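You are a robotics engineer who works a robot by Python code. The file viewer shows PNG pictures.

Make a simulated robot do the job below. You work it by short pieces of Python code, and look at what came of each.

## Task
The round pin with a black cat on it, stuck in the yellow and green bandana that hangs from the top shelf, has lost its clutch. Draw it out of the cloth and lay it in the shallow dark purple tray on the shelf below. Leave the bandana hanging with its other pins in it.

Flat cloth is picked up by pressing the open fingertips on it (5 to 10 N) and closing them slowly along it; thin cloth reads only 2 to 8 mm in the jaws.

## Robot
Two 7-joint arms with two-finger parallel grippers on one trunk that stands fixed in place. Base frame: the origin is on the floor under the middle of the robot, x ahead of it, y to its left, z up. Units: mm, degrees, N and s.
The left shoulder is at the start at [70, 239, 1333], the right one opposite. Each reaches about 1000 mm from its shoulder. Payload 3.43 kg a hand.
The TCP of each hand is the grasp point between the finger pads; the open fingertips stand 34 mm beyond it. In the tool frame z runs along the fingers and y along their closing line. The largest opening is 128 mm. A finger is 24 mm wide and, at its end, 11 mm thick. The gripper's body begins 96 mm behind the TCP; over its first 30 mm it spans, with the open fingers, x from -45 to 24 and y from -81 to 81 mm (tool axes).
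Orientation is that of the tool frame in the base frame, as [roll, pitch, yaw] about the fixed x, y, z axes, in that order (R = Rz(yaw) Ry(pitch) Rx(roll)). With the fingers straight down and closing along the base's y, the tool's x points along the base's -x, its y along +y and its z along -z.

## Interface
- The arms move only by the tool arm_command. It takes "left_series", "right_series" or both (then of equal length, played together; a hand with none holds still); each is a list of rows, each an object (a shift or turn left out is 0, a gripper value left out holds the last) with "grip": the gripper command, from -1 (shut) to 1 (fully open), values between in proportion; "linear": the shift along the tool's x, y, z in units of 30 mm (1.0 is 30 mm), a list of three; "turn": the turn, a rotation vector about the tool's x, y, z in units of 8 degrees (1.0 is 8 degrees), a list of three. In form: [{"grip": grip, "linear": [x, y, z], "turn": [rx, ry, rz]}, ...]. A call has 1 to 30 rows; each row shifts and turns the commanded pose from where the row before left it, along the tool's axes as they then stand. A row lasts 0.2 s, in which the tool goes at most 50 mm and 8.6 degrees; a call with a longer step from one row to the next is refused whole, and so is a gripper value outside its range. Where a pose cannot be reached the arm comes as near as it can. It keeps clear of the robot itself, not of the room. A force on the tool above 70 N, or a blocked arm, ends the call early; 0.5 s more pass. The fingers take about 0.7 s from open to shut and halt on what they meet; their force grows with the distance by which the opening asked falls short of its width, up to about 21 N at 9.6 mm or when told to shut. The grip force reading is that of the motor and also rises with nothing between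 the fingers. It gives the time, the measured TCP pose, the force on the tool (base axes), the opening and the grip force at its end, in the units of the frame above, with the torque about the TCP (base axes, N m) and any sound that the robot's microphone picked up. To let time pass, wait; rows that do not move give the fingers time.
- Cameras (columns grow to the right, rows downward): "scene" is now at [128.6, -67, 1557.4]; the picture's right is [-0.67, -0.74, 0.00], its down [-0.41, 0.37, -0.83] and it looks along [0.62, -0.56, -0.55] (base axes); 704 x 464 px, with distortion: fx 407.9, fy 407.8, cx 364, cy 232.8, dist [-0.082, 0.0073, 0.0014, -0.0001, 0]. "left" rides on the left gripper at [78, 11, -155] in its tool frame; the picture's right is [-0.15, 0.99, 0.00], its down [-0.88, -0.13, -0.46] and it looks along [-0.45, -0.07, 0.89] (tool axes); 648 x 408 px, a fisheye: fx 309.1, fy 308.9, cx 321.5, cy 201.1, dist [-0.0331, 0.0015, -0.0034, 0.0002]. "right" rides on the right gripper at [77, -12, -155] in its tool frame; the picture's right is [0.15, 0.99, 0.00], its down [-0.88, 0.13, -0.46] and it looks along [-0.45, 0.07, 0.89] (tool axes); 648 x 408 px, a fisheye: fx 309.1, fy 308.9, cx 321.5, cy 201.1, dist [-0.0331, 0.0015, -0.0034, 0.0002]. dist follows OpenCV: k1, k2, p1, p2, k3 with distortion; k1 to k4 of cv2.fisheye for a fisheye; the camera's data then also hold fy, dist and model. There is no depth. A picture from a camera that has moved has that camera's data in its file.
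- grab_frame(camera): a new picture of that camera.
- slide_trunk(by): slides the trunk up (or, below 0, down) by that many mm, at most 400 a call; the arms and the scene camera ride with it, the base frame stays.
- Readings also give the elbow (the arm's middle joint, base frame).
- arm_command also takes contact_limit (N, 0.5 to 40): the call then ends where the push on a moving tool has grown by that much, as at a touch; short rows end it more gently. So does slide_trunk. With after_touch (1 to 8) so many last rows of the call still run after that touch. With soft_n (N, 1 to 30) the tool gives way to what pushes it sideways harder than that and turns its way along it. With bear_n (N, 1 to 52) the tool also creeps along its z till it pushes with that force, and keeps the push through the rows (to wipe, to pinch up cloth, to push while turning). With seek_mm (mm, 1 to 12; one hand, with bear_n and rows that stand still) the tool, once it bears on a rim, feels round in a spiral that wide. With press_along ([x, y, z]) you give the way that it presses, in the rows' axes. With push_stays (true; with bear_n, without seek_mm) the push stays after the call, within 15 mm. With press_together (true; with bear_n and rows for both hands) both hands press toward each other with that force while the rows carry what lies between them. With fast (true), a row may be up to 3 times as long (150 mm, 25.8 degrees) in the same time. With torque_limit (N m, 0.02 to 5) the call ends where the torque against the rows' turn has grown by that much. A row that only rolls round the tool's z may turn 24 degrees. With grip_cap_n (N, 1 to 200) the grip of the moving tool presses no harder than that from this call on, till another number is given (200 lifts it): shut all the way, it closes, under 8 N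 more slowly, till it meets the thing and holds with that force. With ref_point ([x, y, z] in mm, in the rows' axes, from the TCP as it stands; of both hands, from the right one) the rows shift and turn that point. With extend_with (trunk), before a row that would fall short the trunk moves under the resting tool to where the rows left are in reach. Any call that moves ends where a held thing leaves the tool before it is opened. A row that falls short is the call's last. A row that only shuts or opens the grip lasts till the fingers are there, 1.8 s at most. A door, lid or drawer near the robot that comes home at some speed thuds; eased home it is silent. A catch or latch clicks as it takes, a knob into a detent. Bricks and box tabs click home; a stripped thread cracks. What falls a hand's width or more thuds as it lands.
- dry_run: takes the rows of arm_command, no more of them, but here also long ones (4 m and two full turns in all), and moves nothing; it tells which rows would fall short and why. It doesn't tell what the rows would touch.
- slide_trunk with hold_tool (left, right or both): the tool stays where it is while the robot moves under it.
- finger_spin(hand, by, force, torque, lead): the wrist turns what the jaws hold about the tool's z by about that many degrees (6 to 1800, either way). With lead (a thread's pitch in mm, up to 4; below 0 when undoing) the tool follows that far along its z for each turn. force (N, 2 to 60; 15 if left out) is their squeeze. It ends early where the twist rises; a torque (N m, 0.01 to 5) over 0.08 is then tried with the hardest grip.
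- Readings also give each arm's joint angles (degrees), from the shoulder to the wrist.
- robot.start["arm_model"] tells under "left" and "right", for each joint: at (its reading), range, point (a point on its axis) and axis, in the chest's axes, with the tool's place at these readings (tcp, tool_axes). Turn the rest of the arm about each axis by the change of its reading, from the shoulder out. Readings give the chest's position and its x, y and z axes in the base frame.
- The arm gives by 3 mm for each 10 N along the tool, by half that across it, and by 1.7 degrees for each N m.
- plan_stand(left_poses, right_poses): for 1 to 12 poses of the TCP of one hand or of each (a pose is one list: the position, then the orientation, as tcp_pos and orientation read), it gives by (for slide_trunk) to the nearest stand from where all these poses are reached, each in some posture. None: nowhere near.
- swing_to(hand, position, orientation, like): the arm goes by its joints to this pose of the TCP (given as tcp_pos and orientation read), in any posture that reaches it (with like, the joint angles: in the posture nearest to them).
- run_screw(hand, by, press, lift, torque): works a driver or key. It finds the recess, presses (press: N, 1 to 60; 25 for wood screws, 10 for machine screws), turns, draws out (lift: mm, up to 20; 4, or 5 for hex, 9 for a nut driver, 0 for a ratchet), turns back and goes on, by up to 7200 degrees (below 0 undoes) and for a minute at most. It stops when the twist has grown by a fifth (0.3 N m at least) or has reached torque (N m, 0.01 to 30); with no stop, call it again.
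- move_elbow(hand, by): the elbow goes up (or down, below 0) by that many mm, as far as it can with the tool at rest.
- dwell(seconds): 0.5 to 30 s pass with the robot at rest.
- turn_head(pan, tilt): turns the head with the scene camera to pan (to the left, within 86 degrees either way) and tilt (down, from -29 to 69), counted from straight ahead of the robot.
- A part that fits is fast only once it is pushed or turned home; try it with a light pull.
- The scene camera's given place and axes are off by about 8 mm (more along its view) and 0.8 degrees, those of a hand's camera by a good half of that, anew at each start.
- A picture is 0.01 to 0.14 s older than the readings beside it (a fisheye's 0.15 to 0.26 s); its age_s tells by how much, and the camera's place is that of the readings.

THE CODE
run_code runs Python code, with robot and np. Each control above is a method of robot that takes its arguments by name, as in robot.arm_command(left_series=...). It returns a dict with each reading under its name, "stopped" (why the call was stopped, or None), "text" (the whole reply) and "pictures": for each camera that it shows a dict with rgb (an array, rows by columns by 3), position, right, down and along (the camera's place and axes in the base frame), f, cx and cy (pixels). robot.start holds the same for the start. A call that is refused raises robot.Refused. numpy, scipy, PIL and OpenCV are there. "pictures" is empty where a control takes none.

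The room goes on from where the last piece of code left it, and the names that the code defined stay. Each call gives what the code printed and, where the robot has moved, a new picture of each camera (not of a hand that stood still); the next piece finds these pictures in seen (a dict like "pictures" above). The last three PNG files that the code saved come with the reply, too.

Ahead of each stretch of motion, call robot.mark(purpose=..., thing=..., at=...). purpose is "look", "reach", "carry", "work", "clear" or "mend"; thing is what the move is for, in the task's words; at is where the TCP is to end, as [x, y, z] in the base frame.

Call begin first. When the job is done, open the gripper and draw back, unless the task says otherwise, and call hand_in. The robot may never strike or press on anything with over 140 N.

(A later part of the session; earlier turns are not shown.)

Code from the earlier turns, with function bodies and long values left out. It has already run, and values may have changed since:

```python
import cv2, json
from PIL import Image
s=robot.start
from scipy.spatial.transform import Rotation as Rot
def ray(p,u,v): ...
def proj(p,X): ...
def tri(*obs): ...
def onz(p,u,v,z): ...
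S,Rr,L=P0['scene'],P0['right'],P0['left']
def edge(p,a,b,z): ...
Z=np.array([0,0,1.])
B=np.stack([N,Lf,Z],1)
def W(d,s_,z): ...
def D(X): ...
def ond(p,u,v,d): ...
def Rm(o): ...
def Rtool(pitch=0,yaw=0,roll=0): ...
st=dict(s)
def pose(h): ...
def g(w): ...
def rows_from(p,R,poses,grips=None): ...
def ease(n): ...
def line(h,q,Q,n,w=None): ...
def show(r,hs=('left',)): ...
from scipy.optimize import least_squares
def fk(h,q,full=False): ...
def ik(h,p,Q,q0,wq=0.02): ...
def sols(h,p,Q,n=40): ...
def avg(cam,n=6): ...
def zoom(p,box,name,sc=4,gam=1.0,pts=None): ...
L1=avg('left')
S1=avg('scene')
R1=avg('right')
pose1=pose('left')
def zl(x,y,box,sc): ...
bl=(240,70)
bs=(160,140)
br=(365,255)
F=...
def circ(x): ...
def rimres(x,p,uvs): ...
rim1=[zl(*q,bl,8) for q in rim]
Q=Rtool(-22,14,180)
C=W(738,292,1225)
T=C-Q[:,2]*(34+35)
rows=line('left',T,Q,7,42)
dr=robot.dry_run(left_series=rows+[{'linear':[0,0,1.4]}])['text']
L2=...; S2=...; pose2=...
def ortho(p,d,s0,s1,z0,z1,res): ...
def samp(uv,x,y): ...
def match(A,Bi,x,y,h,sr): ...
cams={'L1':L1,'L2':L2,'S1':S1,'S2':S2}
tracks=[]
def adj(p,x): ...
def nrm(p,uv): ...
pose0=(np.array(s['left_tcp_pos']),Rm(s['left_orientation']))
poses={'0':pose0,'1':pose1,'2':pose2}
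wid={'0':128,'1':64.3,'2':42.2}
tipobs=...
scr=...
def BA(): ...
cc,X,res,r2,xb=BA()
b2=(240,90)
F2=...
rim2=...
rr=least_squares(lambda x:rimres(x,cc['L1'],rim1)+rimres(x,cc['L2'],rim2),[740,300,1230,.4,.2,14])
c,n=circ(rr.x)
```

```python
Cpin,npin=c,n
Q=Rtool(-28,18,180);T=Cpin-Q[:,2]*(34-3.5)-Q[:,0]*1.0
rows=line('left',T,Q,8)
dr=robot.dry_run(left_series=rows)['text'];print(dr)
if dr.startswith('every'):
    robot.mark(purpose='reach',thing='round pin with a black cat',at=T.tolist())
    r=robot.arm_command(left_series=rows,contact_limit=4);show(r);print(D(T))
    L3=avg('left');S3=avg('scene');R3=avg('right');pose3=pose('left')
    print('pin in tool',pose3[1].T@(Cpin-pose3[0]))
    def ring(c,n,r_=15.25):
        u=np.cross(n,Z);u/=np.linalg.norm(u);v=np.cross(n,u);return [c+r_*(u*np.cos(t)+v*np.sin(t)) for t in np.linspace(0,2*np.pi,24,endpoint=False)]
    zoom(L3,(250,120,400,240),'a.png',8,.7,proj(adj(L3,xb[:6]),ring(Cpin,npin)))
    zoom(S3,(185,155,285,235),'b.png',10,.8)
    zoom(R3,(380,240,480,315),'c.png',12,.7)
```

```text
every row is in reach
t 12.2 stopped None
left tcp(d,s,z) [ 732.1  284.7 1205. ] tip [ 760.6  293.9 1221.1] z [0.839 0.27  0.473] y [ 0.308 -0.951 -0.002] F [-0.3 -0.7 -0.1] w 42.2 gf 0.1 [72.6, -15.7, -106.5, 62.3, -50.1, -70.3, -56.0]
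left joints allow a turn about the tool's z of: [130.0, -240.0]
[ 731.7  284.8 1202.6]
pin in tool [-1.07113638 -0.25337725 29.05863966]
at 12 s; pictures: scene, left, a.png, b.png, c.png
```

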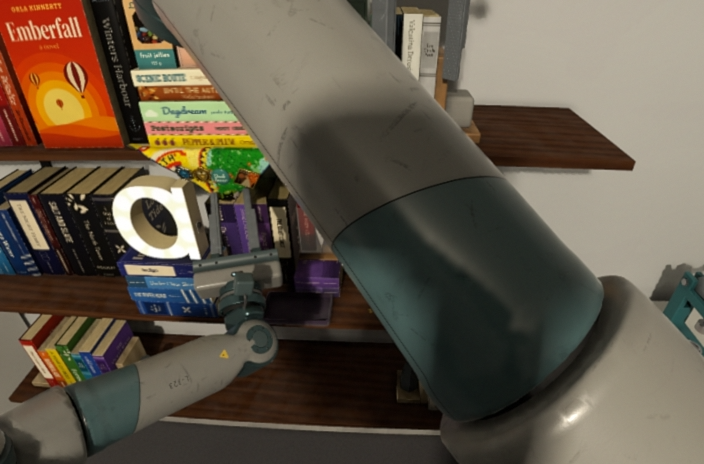

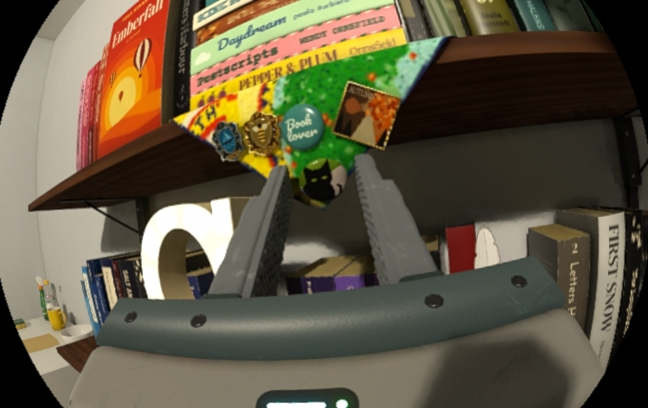

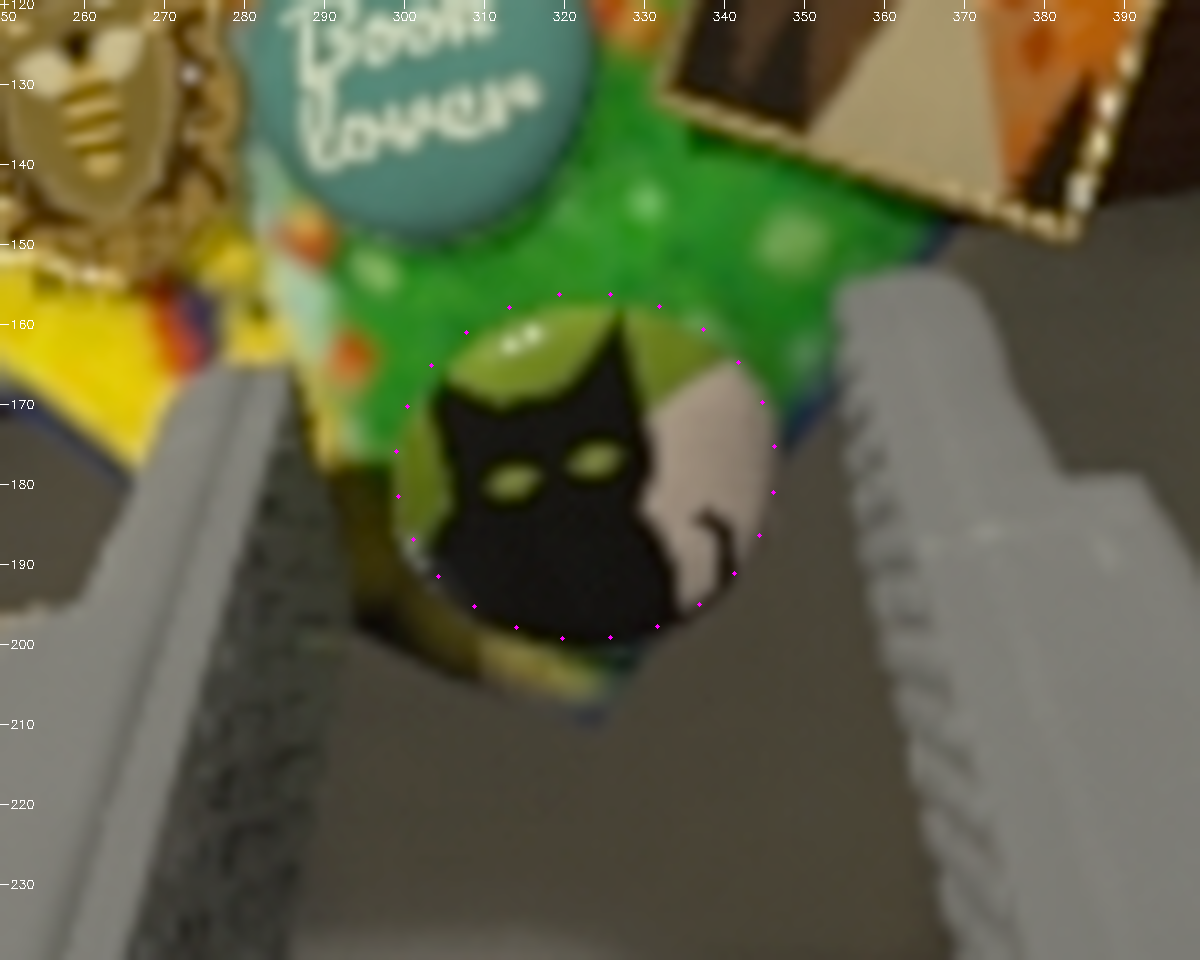

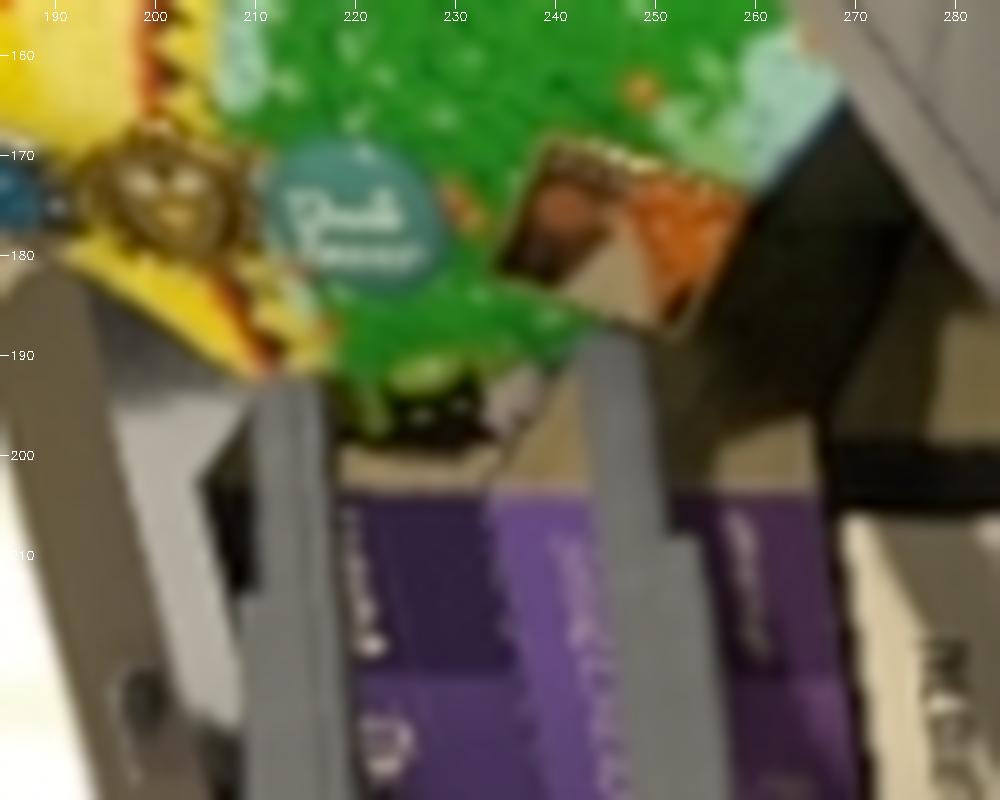

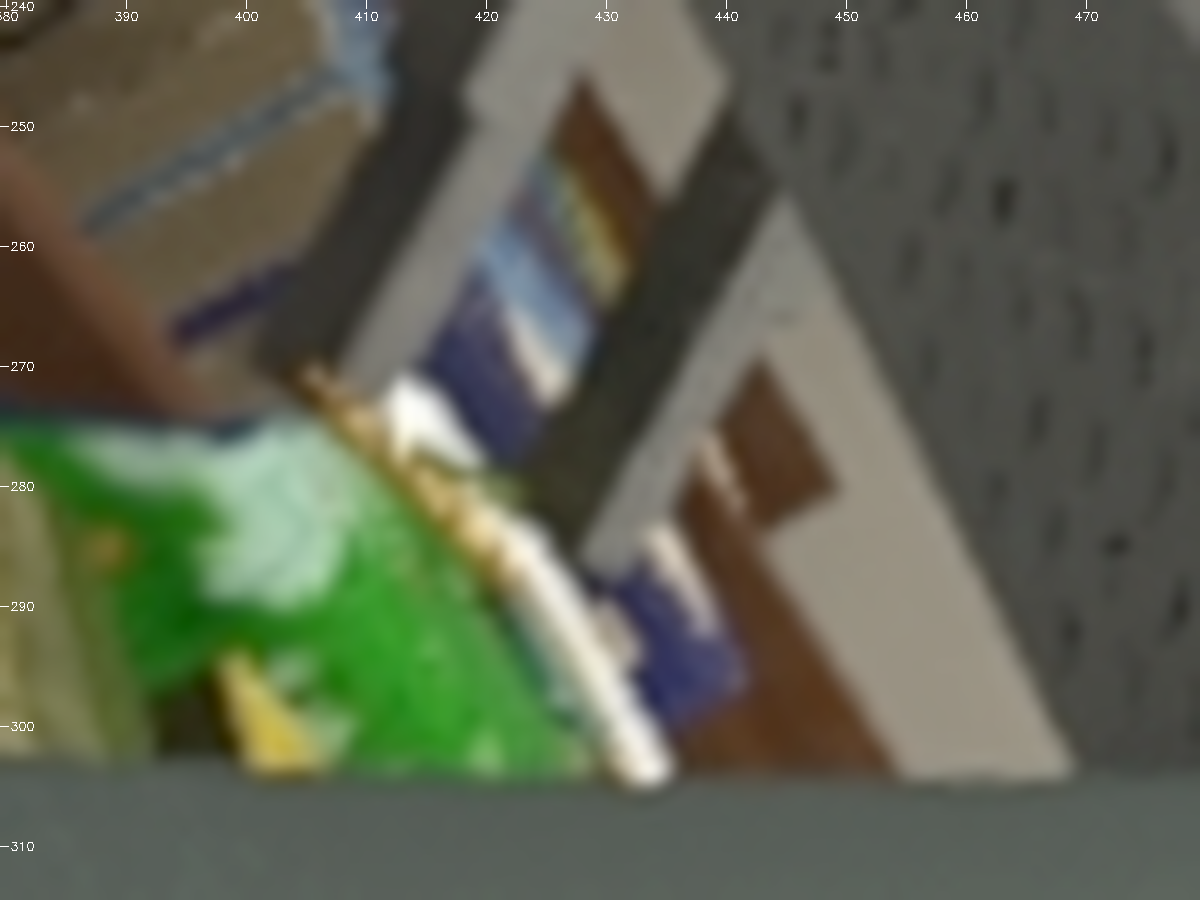

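```python
r=robot.arm_command(left_series=[{'grip':-1},{},{}],grip_cap_n=10);show(r)
L4=avg('left');S4=avg('scene');R4=avg('right');pose4=pose('left')
zoom(L4,(250,120,400,240),'a.png',8,.7,proj(adj(L4,xb[:6]),ring(Cpin,npin)))
zoom(S4,(185,155,285,235),'b.png',10,.8)
zoom(R4,(380,240,480,315),'c.png',12,.7)
```

```text
t 13.8 stopped None
left tcp(d,s,z) [ 732.1  284.7 1205.3] tip [ 760.8  293.8 1221.2] z [0.842 0.268 0.468] y [ 0.305 -0.952 -0.003] F [-0.2 -0.1  0.7] w 30.6 gf 10.1 [72.7, -15.6, -106.3, 62.5, -49.9, -70.2, -56.3]
left joints allow a turn about the tool's z of: [130.0, -240.0]
at 14 s; pictures: scene, left, a.png, b.png, c.png
```

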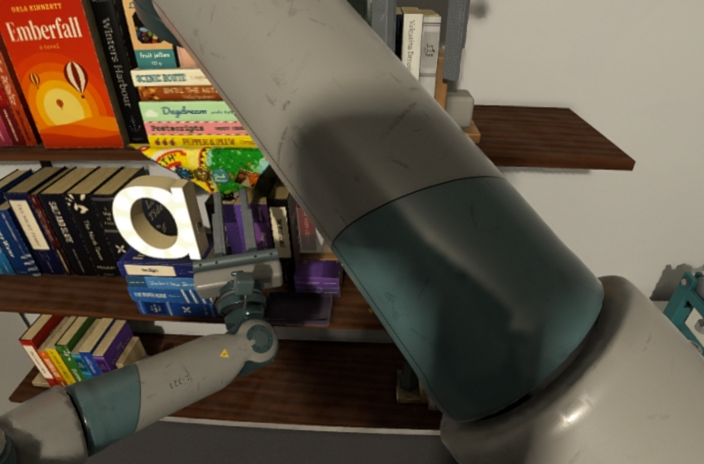

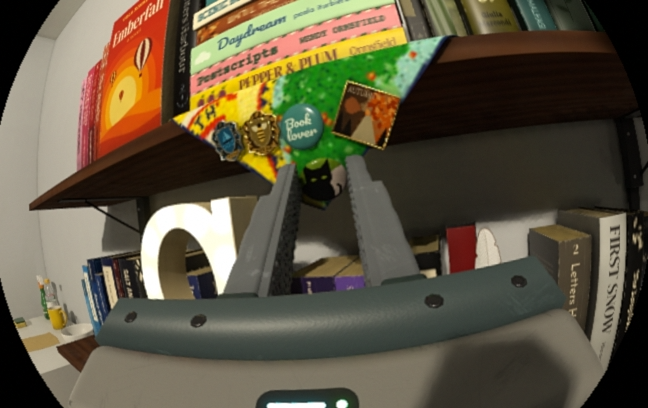

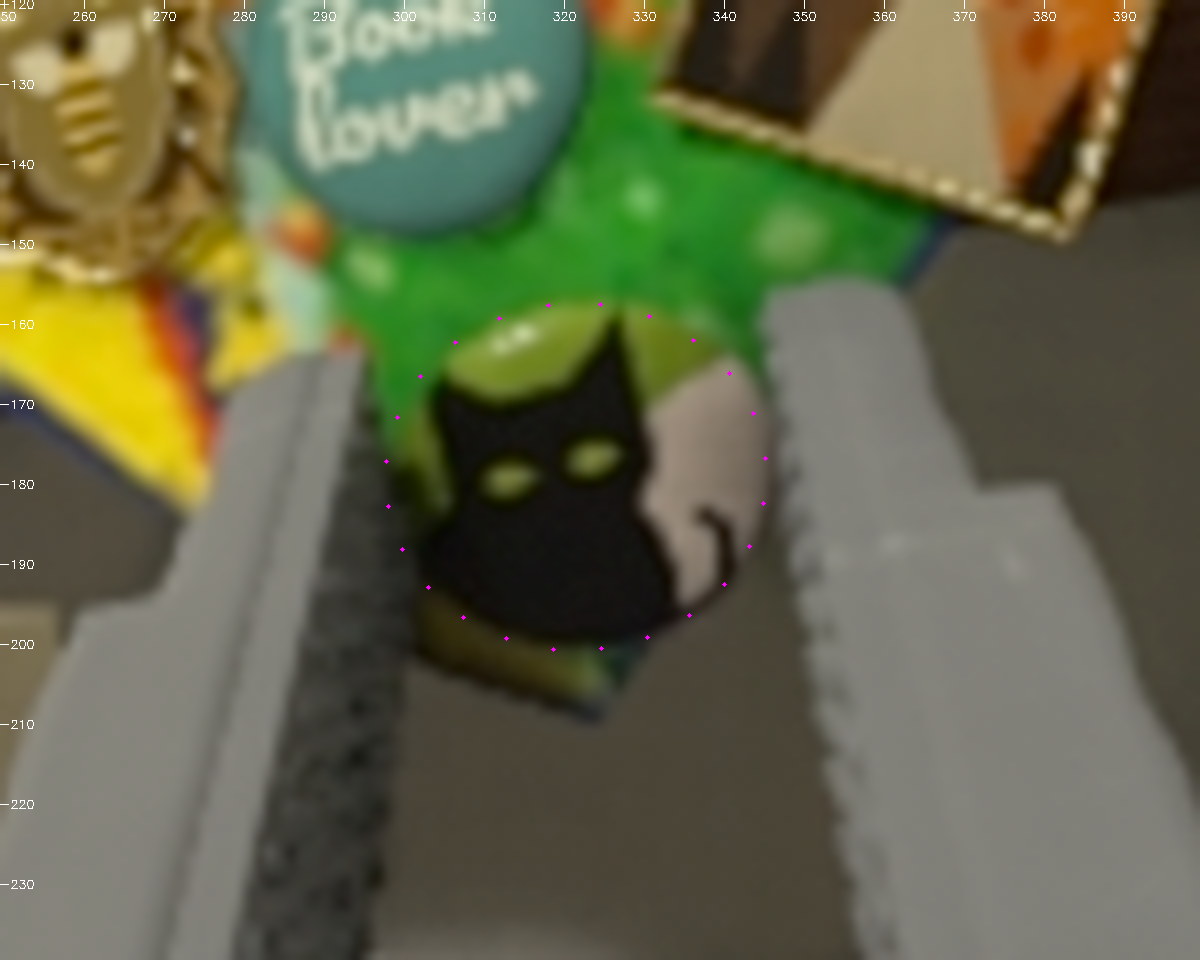

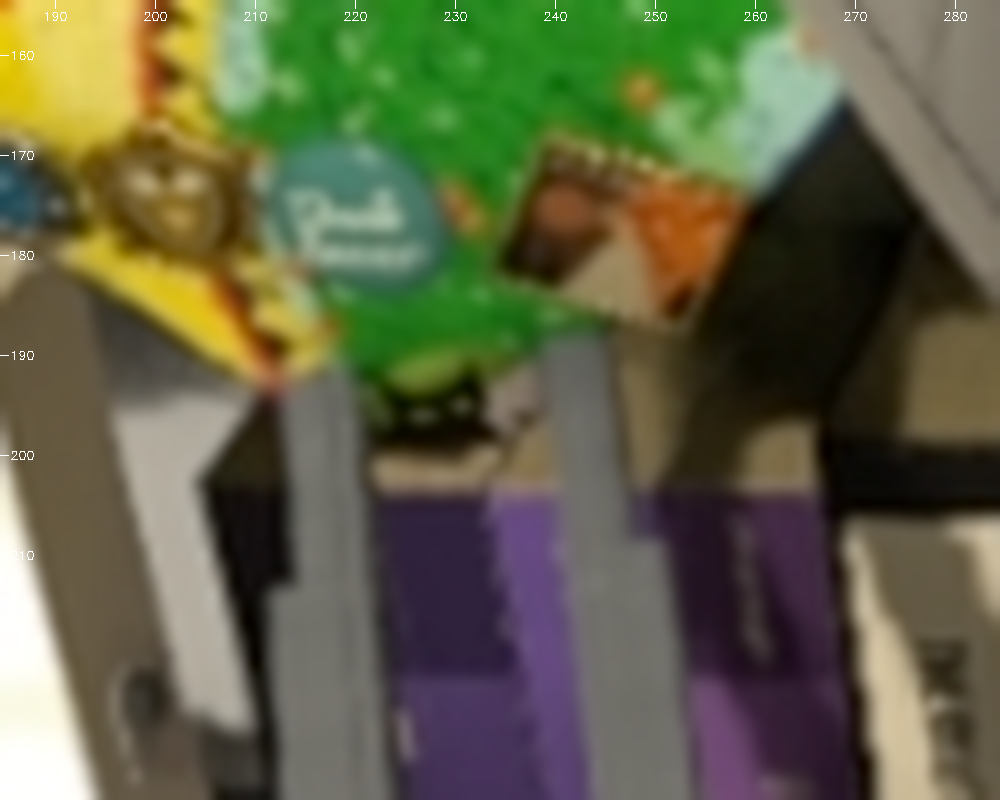

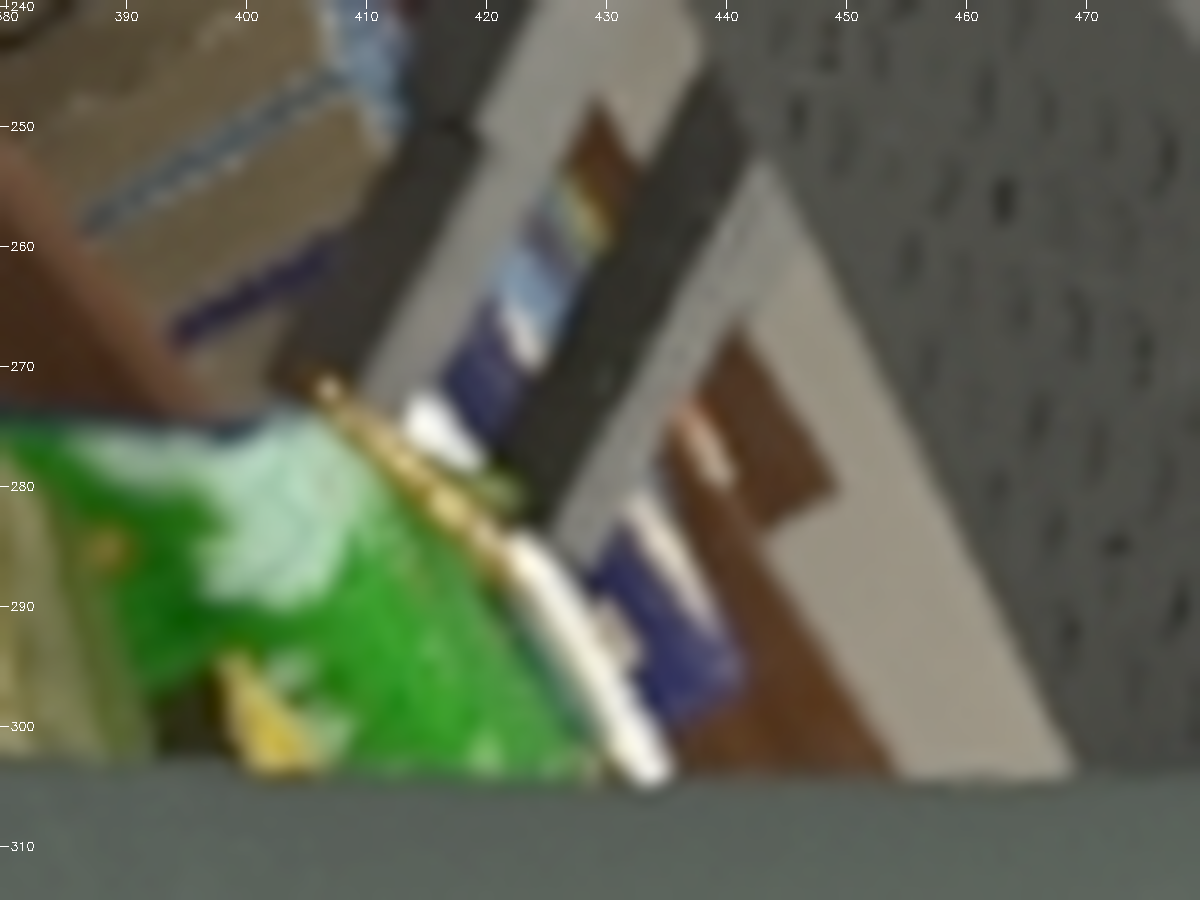

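```python
p,R=pose('left');T=p-R[:,2]*24
robot.mark(purpose='work',thing='round pin with a black cat',at=T.tolist())
r=robot.arm_command(left_series=line('left',T,R,9),contact_limit=5);show(r)
L5=avg('left');S5=avg('scene');R5=avg('right');pose5=pose('left')
zoom(L5,(250,100,400,220),'a.png',8,.7)
zoom(S5,(185,155,285,235),'b.png',10,.8)
zoom(R5,(380,240,480,315),'c.png',12,.7)
```

```text
t 16.0 stopped None
left tcp(d,s,z) [ 710.8  278.1 1194.3] tip [ 739.4  287.2 1210.2] z [0.842 0.268 0.468] y [ 0.305 -0.952 -0.003] F [-0.3  0.3 -0.2] w 30.6 gf 10.0 [72.5, -13.8, -107.9, 67.8, -49.4, -73.8, -58.1]
left joints allow a turn about the tool's z of: [130.0, -240.0]
at 16 s; pictures: scene, left, a.png, b.png, c.png
```

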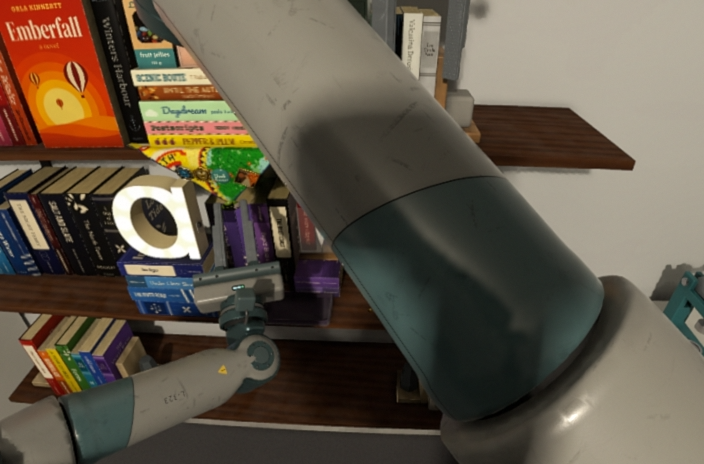

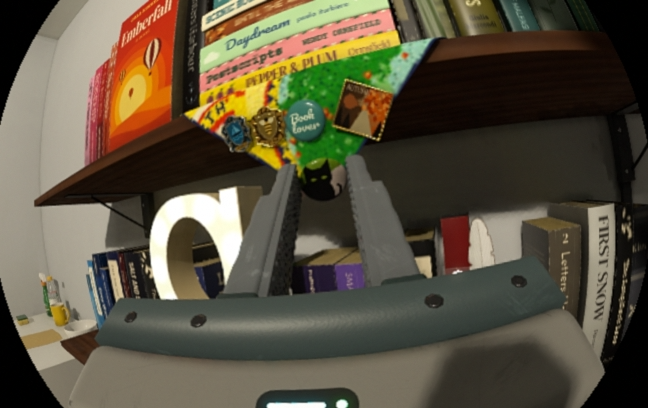

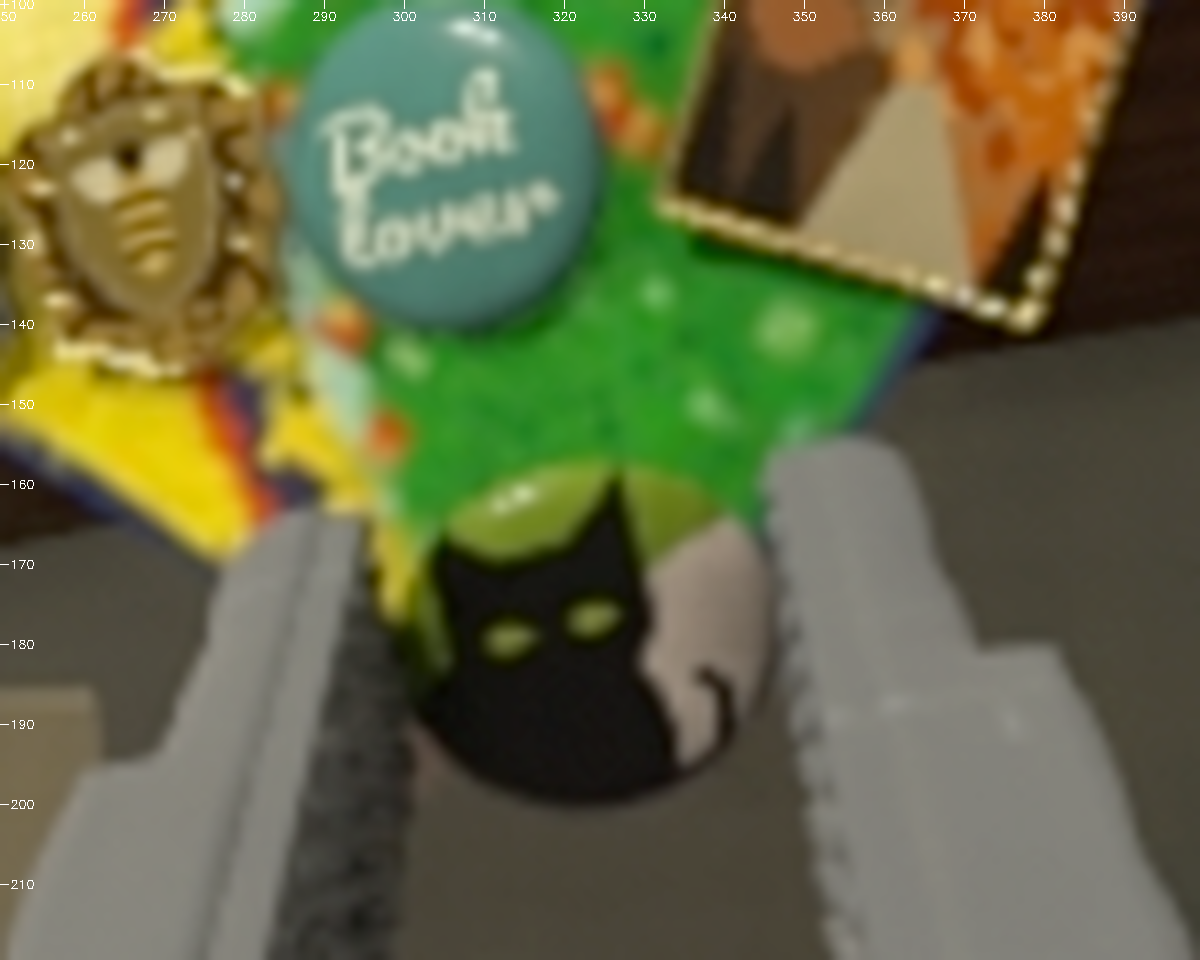

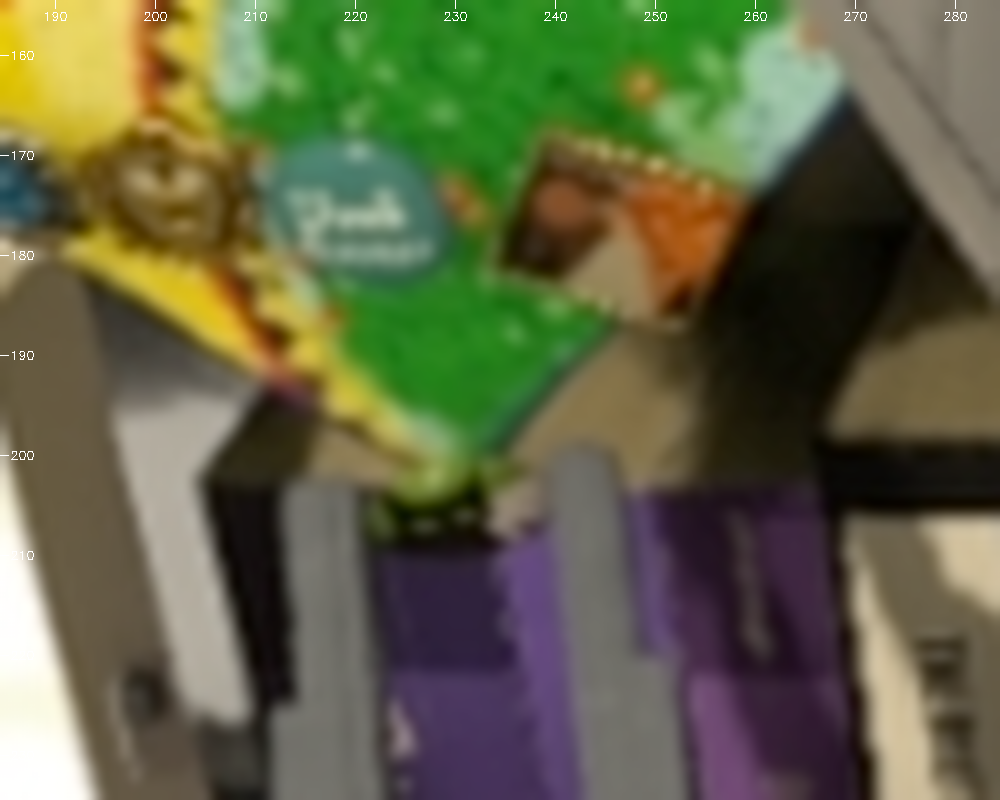

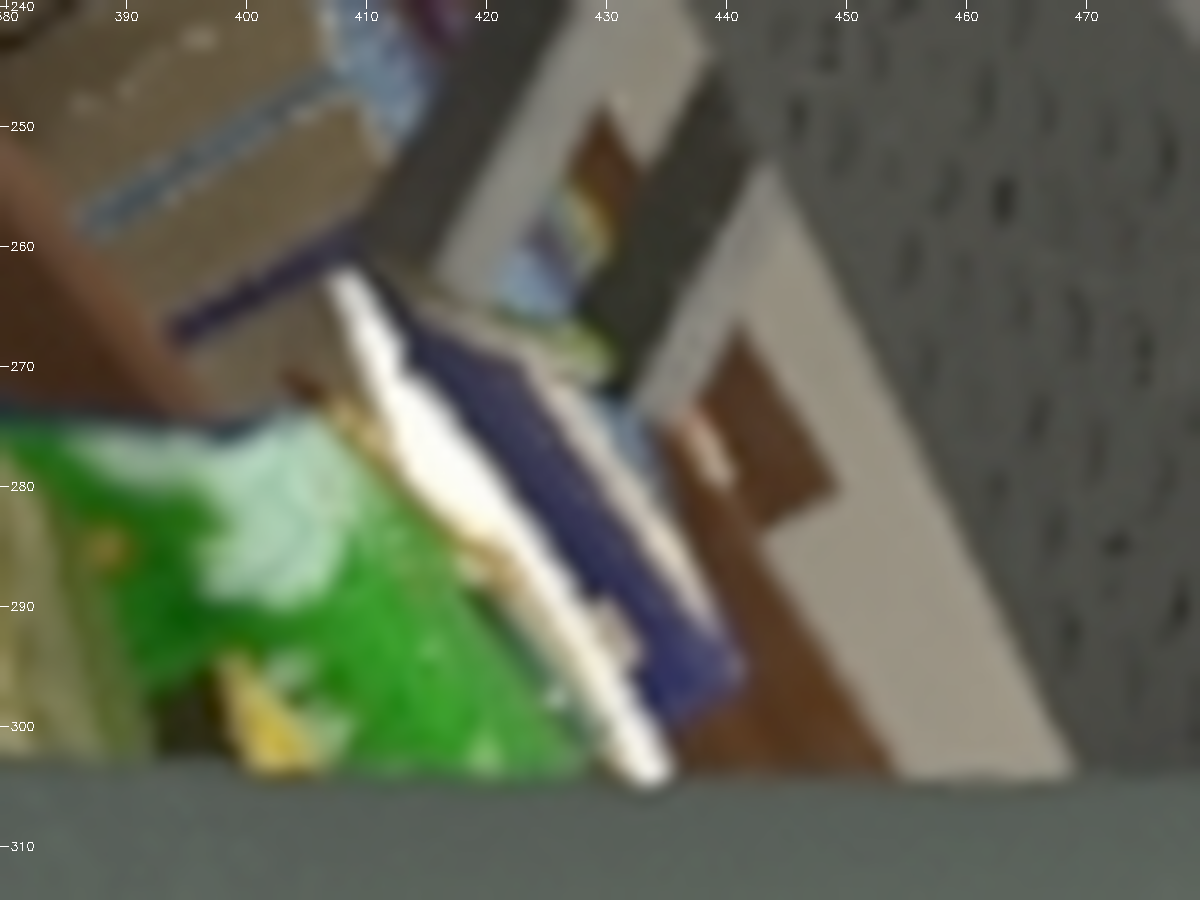

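```python
zoom(S1,(245,250,385,345),'a.png',8,.6)
zoom(R1,(300,120,410,230),'b.png',9,.6)
zoom(R5,(300,120,480,320),'c.png',5,.6)
for pit in (35,45,55,60):
    Q=Rtool(pit,0,180);T=W(800,212,920)-29*Q[:,2]
    print(pit,robot.plan_stand(left_poses=[T.tolist()+Rot.from_matrix(Q).as_euler('xyz',degrees=True).tolist()])['text'])
```

```text
35 by: -200.0
45 by: None
55 by: None
60 by: None
at 16 s; pictures: scene, a.png, b.png, c.png
```

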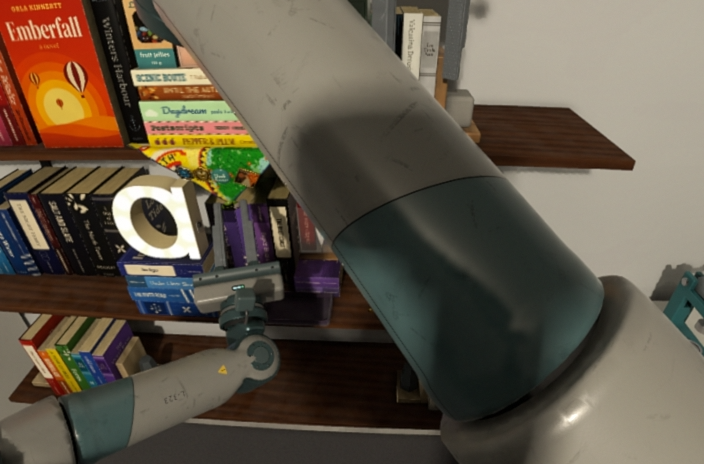

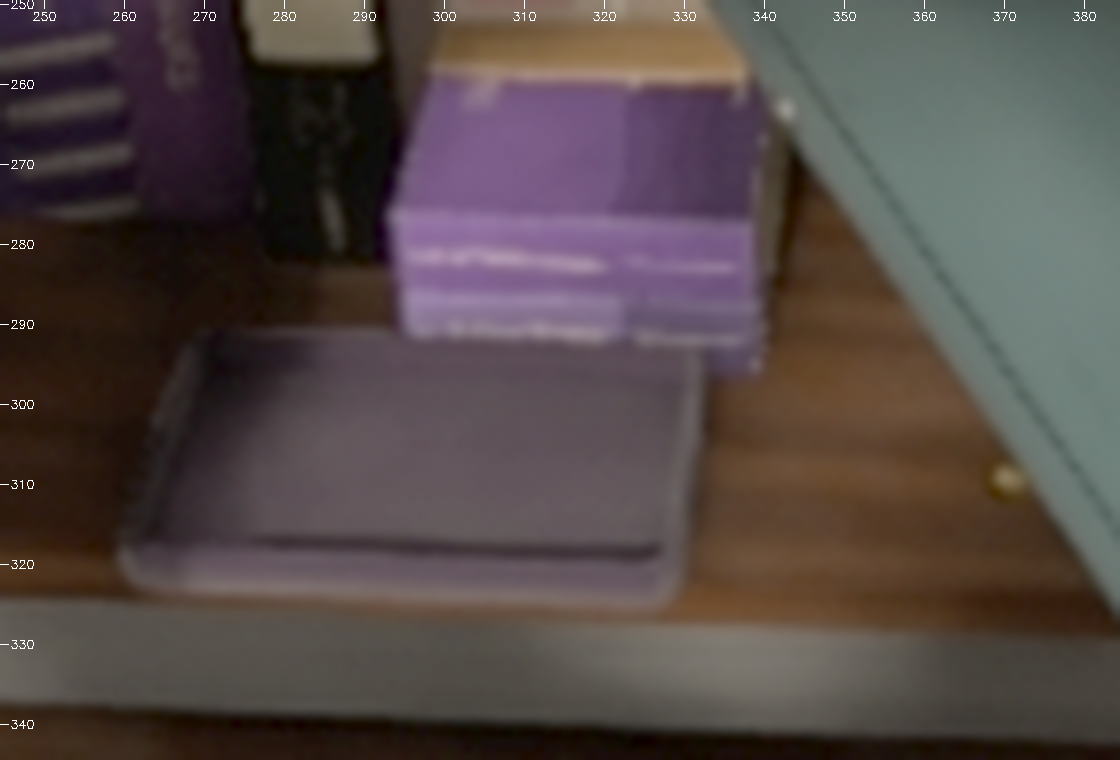

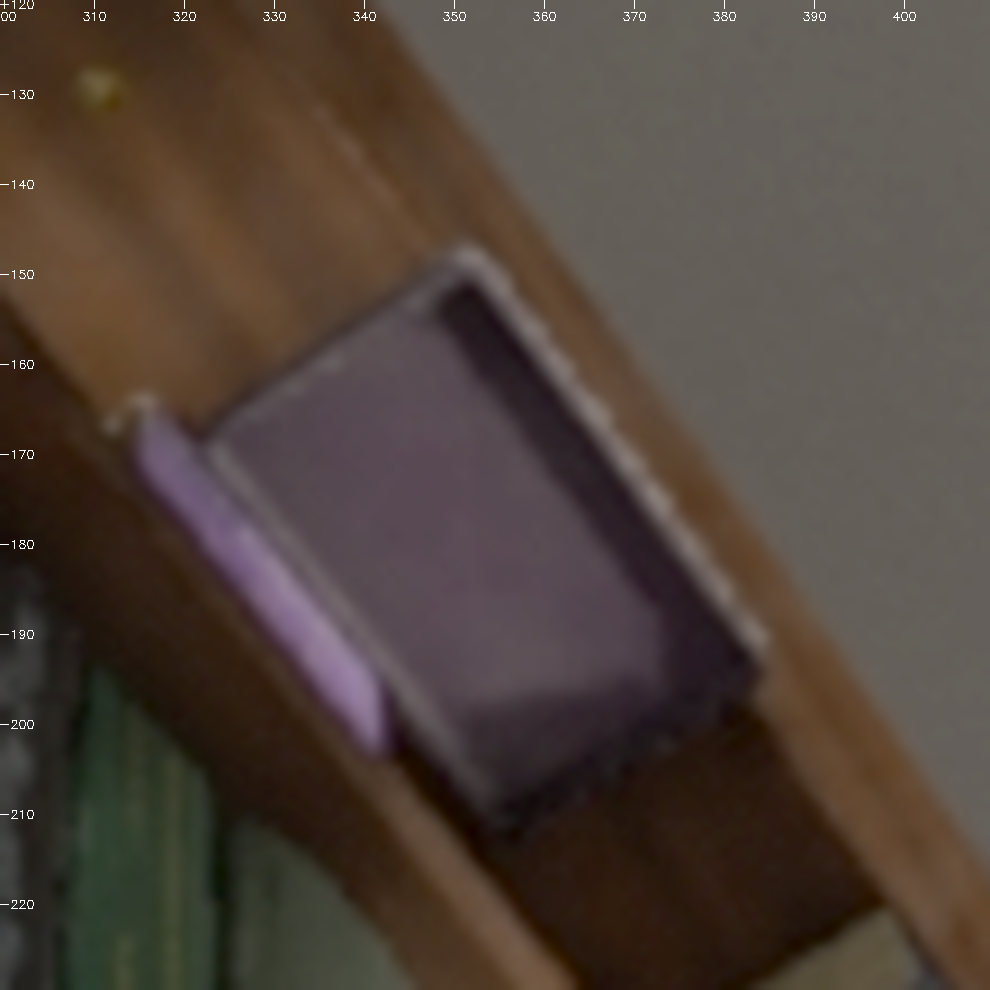

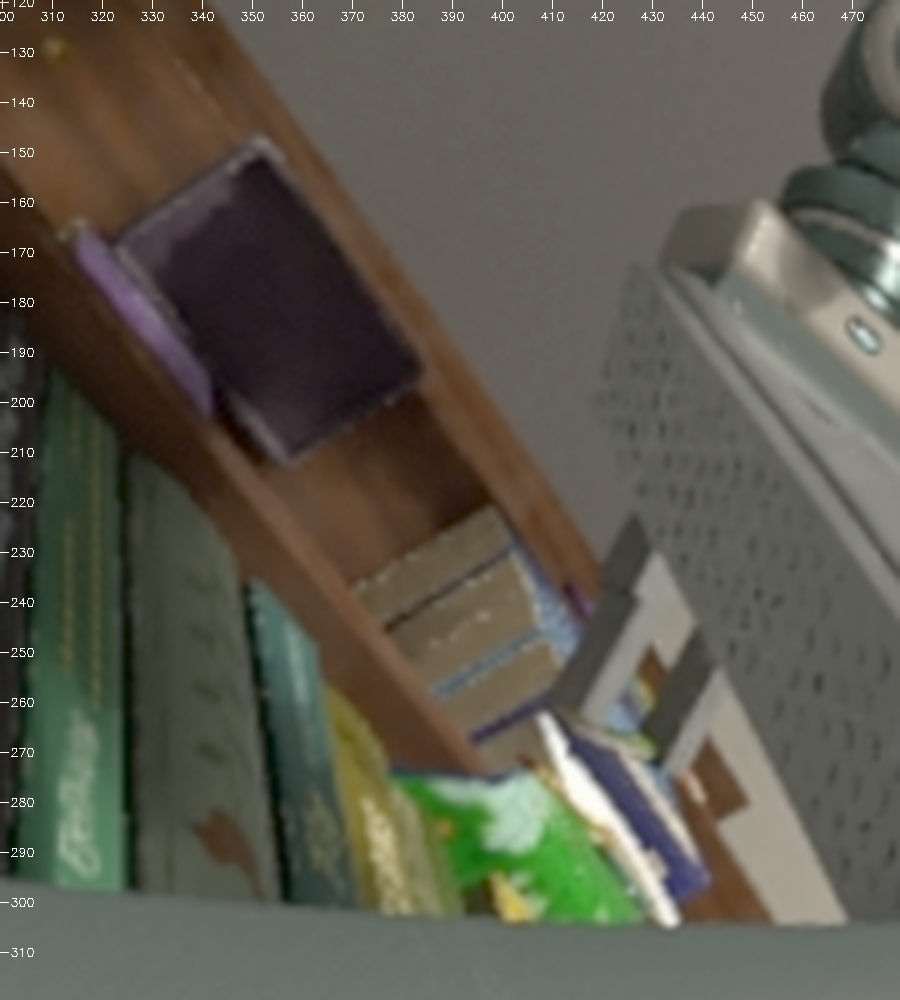

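```python
pr=np.array(s['right_tcp_pos']);RR=Rm(s['right_orientation'])
sqTL=tri((cc['L1'],*zl(963,74,bl,8)),(cc['S1'],*zl(803,280,bs,10)))[0]
pin_t=pose4[1].T@(Cpin-pose4[0]);print(pin_t)
known=[(R1,W(755,235.4,1259.6),zl(490,190,br,12)),(R1,sqTL,zl(690,400,br,12)),(R5,pose5[0]+pose5[1]@[11,-26,34],zl(660,420,(380,240),12)),(R5,pose5[0]+pose5[1]@[-11,26,34],zl(360,255,(380,240),12)),(Rr,pr+RR@[10.5,-64.6,34],(226,143)),(Rr,pr+RR@[10.5,64.6,34],(427,172))]
bs2=(245,250);br2=(300,120)
pairs={'FL':((120,543),(775,655)),'FR':((682,563),(468,238)),'BL':((198,328),(505,850)),'BR':((707,345),(195,440)),'clutch':((1005,482),(100,90)),'bookL':((390,210),(375,758)),'bookR':((757,220),(135,455))}
def f(x):
    r=[proj(adj(p,x),X_)[0]-uv for p,X_,uv in known]
    e=[]
    for a_,b_ in pairs.values():
        o1,d1=ray(cc['S1'],*zl(*a_,bs2,8));o2,d2=ray(adj(R1,x),*zl(*b_,br2,9));n_=np.cross(d1,d2);e.append((o1-o2)@n_/np.linalg.norm(n_)/2)
    return np.r_[np.ravel(r),e,x[:3]/3,x[3:]/.35]
rr_=least_squares(f,np.zeros(6),loss='soft_l1');xr=rr_.x;print(xr.round(2),rr_.fun.round(1))
for k,(a_,b_) in pairs.items():
    x,e=tri((cc['S1'],*zl(*a_,bs2,8)),(adj(R1,xr),*zl(*b_,br2,9)));print(k,D(x),e)
print(D(tri((cc['S1'],*zl(1005,482,bs2,8)),(adj(R1,xr),*zl(100,90,br2,9)),(cc['L0'],143.5,193.2))[0]))
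print('stack',D(tri((cc['S1'],218,316),(cc['L0'],251,252),(adj(R1,xr),398.5,221))[0]))
print(st['chest position'])
for dz in (0,-60,-120,-200):
  for pit,yaw in [(30,0),(35,-10),(40,0),(40,-15),(45,-15),(50,-15),(50,-25)]:
    Q=Rtool(pit,yaw,180);T=W(800,235,915)-29*Q[:,2]
    q,e=ik('left',T-Z*dz,Q,[65,-20,-95,45,30,-35,-130]);print(dz,pit,yaw,q.round(0),round(e,1))
```

```text
[-1.16307272 -0.44292338 28.88208063]
[-4.28  0.11 11.07 -0.63  0.4  -0.2 ] [ 1.1  2.3  2.1 -1.8 -0.1  0.2 -2.  -1.8  0.  -0.1 -1.2  0.   1.7  0.6
 -2.4 -0.6 -0.2  0.8  1.3 -1.4  0.   3.7 -1.8  1.1 -0.6]
FL [746.3 279.5 931.6] [np.float64(1.7), np.float64(1.7)]
FR [748.4 133.  930.1] [np.float64(0.6), np.float64(0.6)]
BL [839.1 284.2 925.9] [np.float64(2.4), np.float64(2.4)]
BR [836.4 136.5 926.7] [np.float64(0.6), np.float64(0.6)]
clutch [802.9  51.1 909.5] [np.float64(0.2), np.float64(0.2)]
bookL [842.2 222.6 967.3] [np.float64(0.8), np.float64(0.8)]
bookR [841.4 119.7 968. ] [np.float64(1.3), np.float64(1.3)]
[802.7  50.8 912.4]
stack [763.9 379.3 918.9]
[5.6, -2.1, 1334.0]
0 30 0 [  61.  -23.  -92.   37.   19.  -23. -126.] 0.0
0 35 -10 [  64.  -23.  -90.   32.   59.  -20. -170.] 2.2
0 40 0 [  64.  -23.  -90.   39.   39.  -32. -143.] 13.8
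0 40 -15 [  72.  -23. -110.   35.   83.  -19. -172.] 16.8
0 45 -15 [  72.  -23. -105.   35.   79.  -26. -172.] 25.1
0 50 -15 [  72.  -23. -101.   36.   76.  -32. -172.] 35.2
0 50 -25 [  79.  -23. -118.   41.   90.  -24. -172.] 59.7
-60 30 0 [  66.  -20.  -91.   49.   23.  -31. -126.] 0.0
-60 35 -10 [  70.  -20.  -93.   43.   56.  -26. -157.] 0.0
-60 40 0 [  70.  -23.  -90.   42.   43.  -37. -142.] 2.3
-60 40 -15 [  79.  -22. -111.   39.   90.  -21. -172.] 6.1
-60 45 -15 [  79.  -23. -106.   38.   86.  -29. -172.] 14.2
-60 50 -15 [  78.  -23. -100.   38.   81.  -36. -172.] 24.8
-60 50 -25 [  83.  -21. -113.   45.   90.  -28. -172.] 52.9
-120 30 0 [  71.  -18.  -90.   55.   28.  -37. -127.] 0.0
-120 35 -10 [  75.  -17.  -90.   50.   55.  -32. -154.] 0.0
-120 40 0 [  75.  -22.  -88.   48.   46.  -43. -141.] 0.0
-120 40 -15 [  81.  -20.  -99.   43.   82.  -30. -172.] 0.2
-120 45 -15 [  84.  -22. -105.   41.   90.  -33. -172.] 8.1
-120 50 -15 [  84.  -23.  -99.   40.   85.  -40. -172.] 18.3
-120 50 -25 [  87.  -20. -107.   48.   90.  -34. -172.] 49.1
-200 30 0 [  78.  -16.  -87.   61.   34.  -43. -129.] 0.0
-200 35 -10 [  80.  -16.  -85.   55.   57.  -39. -154.] 0.0
-200 40 0 [  81.  -21.  -84.   52.   50.  -49. -142.] 0.0
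-200 40 -15 [  81.  -19.  -81.   48.   69.  -43. -172.] 0.0
-200 45 -15 [  90.  -21.  -98.   43.   90.  -40. -172.] 5.0
-200 50 -15 [  91.  -23.  -97.   41.   90.  -45. -172.] 15.4
-200 50 -25 [  92.  -19. -100.   50.   90.  -40. -172.] 48.0
at 16 s; pictures: none, as the robot has not moved
```

```python
p,R=pose('left');P_0=p+R@pin_t
Q=Rtool(31,0,180);P_2=W(792,228,952);P_1=W(722,255,1070)
rv=Rot.from_matrix(R.T@Q).as_rotvec();ps=[]
for t in ease(16):
    Rt=R@Rot.from_rotvec(rv*t).as_matrix();Pt=(1-t)**2*P_0+2*t*(1-t)*P_1+t*t*P_2;ps.append((Pt-Rt@pin_t,Rt))
rows=rows_from(p,R,ps)
dr=robot.dry_run(left_series=rows_from(p,R,ps+[(ps[-1][0]-Z*35,Q)]))['text'];print(dr)
if dr.startswith('every'):
    robot.mark(purpose='carry',thing='round pin with a black cat, to the shallow dark purple tray',at=(ps[-1][0]-Z*26).tolist())
    r=robot.arm_command(left_series=rows);show(r,('left','right'));print(D(ps[-1][0]))
    L6=avg('left');S6=avg('scene');R6=avg('right');pose6=pose('left')
    zoom(L6,(200,80,500,300),'a.png',4,.6)
    zoom(S6,(225,260,365,365),'b.png',8,.6)
    zoom(R6,(300,120,420,230),'c.png',9,.6)
```

```text
every row is in reach
t 19.8 stopped None
left tcp(d,s,z) [768.9 225.6 968.1] tip [798.1 225.8 950.7] z [ 0.859  0.006 -0.512] y [ 0.007 -1.     0.001] F [-0.6  0.3  0. ] w 30.6 gf 10.5 [76.1, -22.2, -116.0, 49.8, 23.8, -27.1, -96.7]
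right tcp(d,s,z) [ 723.   -15.8 1448.6] tip [ 723.   -15.8 1414.6] z [-0.002  0.    -1.   ] y [-0.705  0.71   0.002] F [-0.3 -0.3  0.4] w 128.1 gf 0.0 [122.5, -8.4, 78.7, 82.8, 58.7, 107.8, 97.2]
left joints allow a turn about the tool's z of: [80.0, -90.0]
[767.8 227.6 967.9]
at 20 s; pictures: scene, left, a.png, b.png, c.png
```

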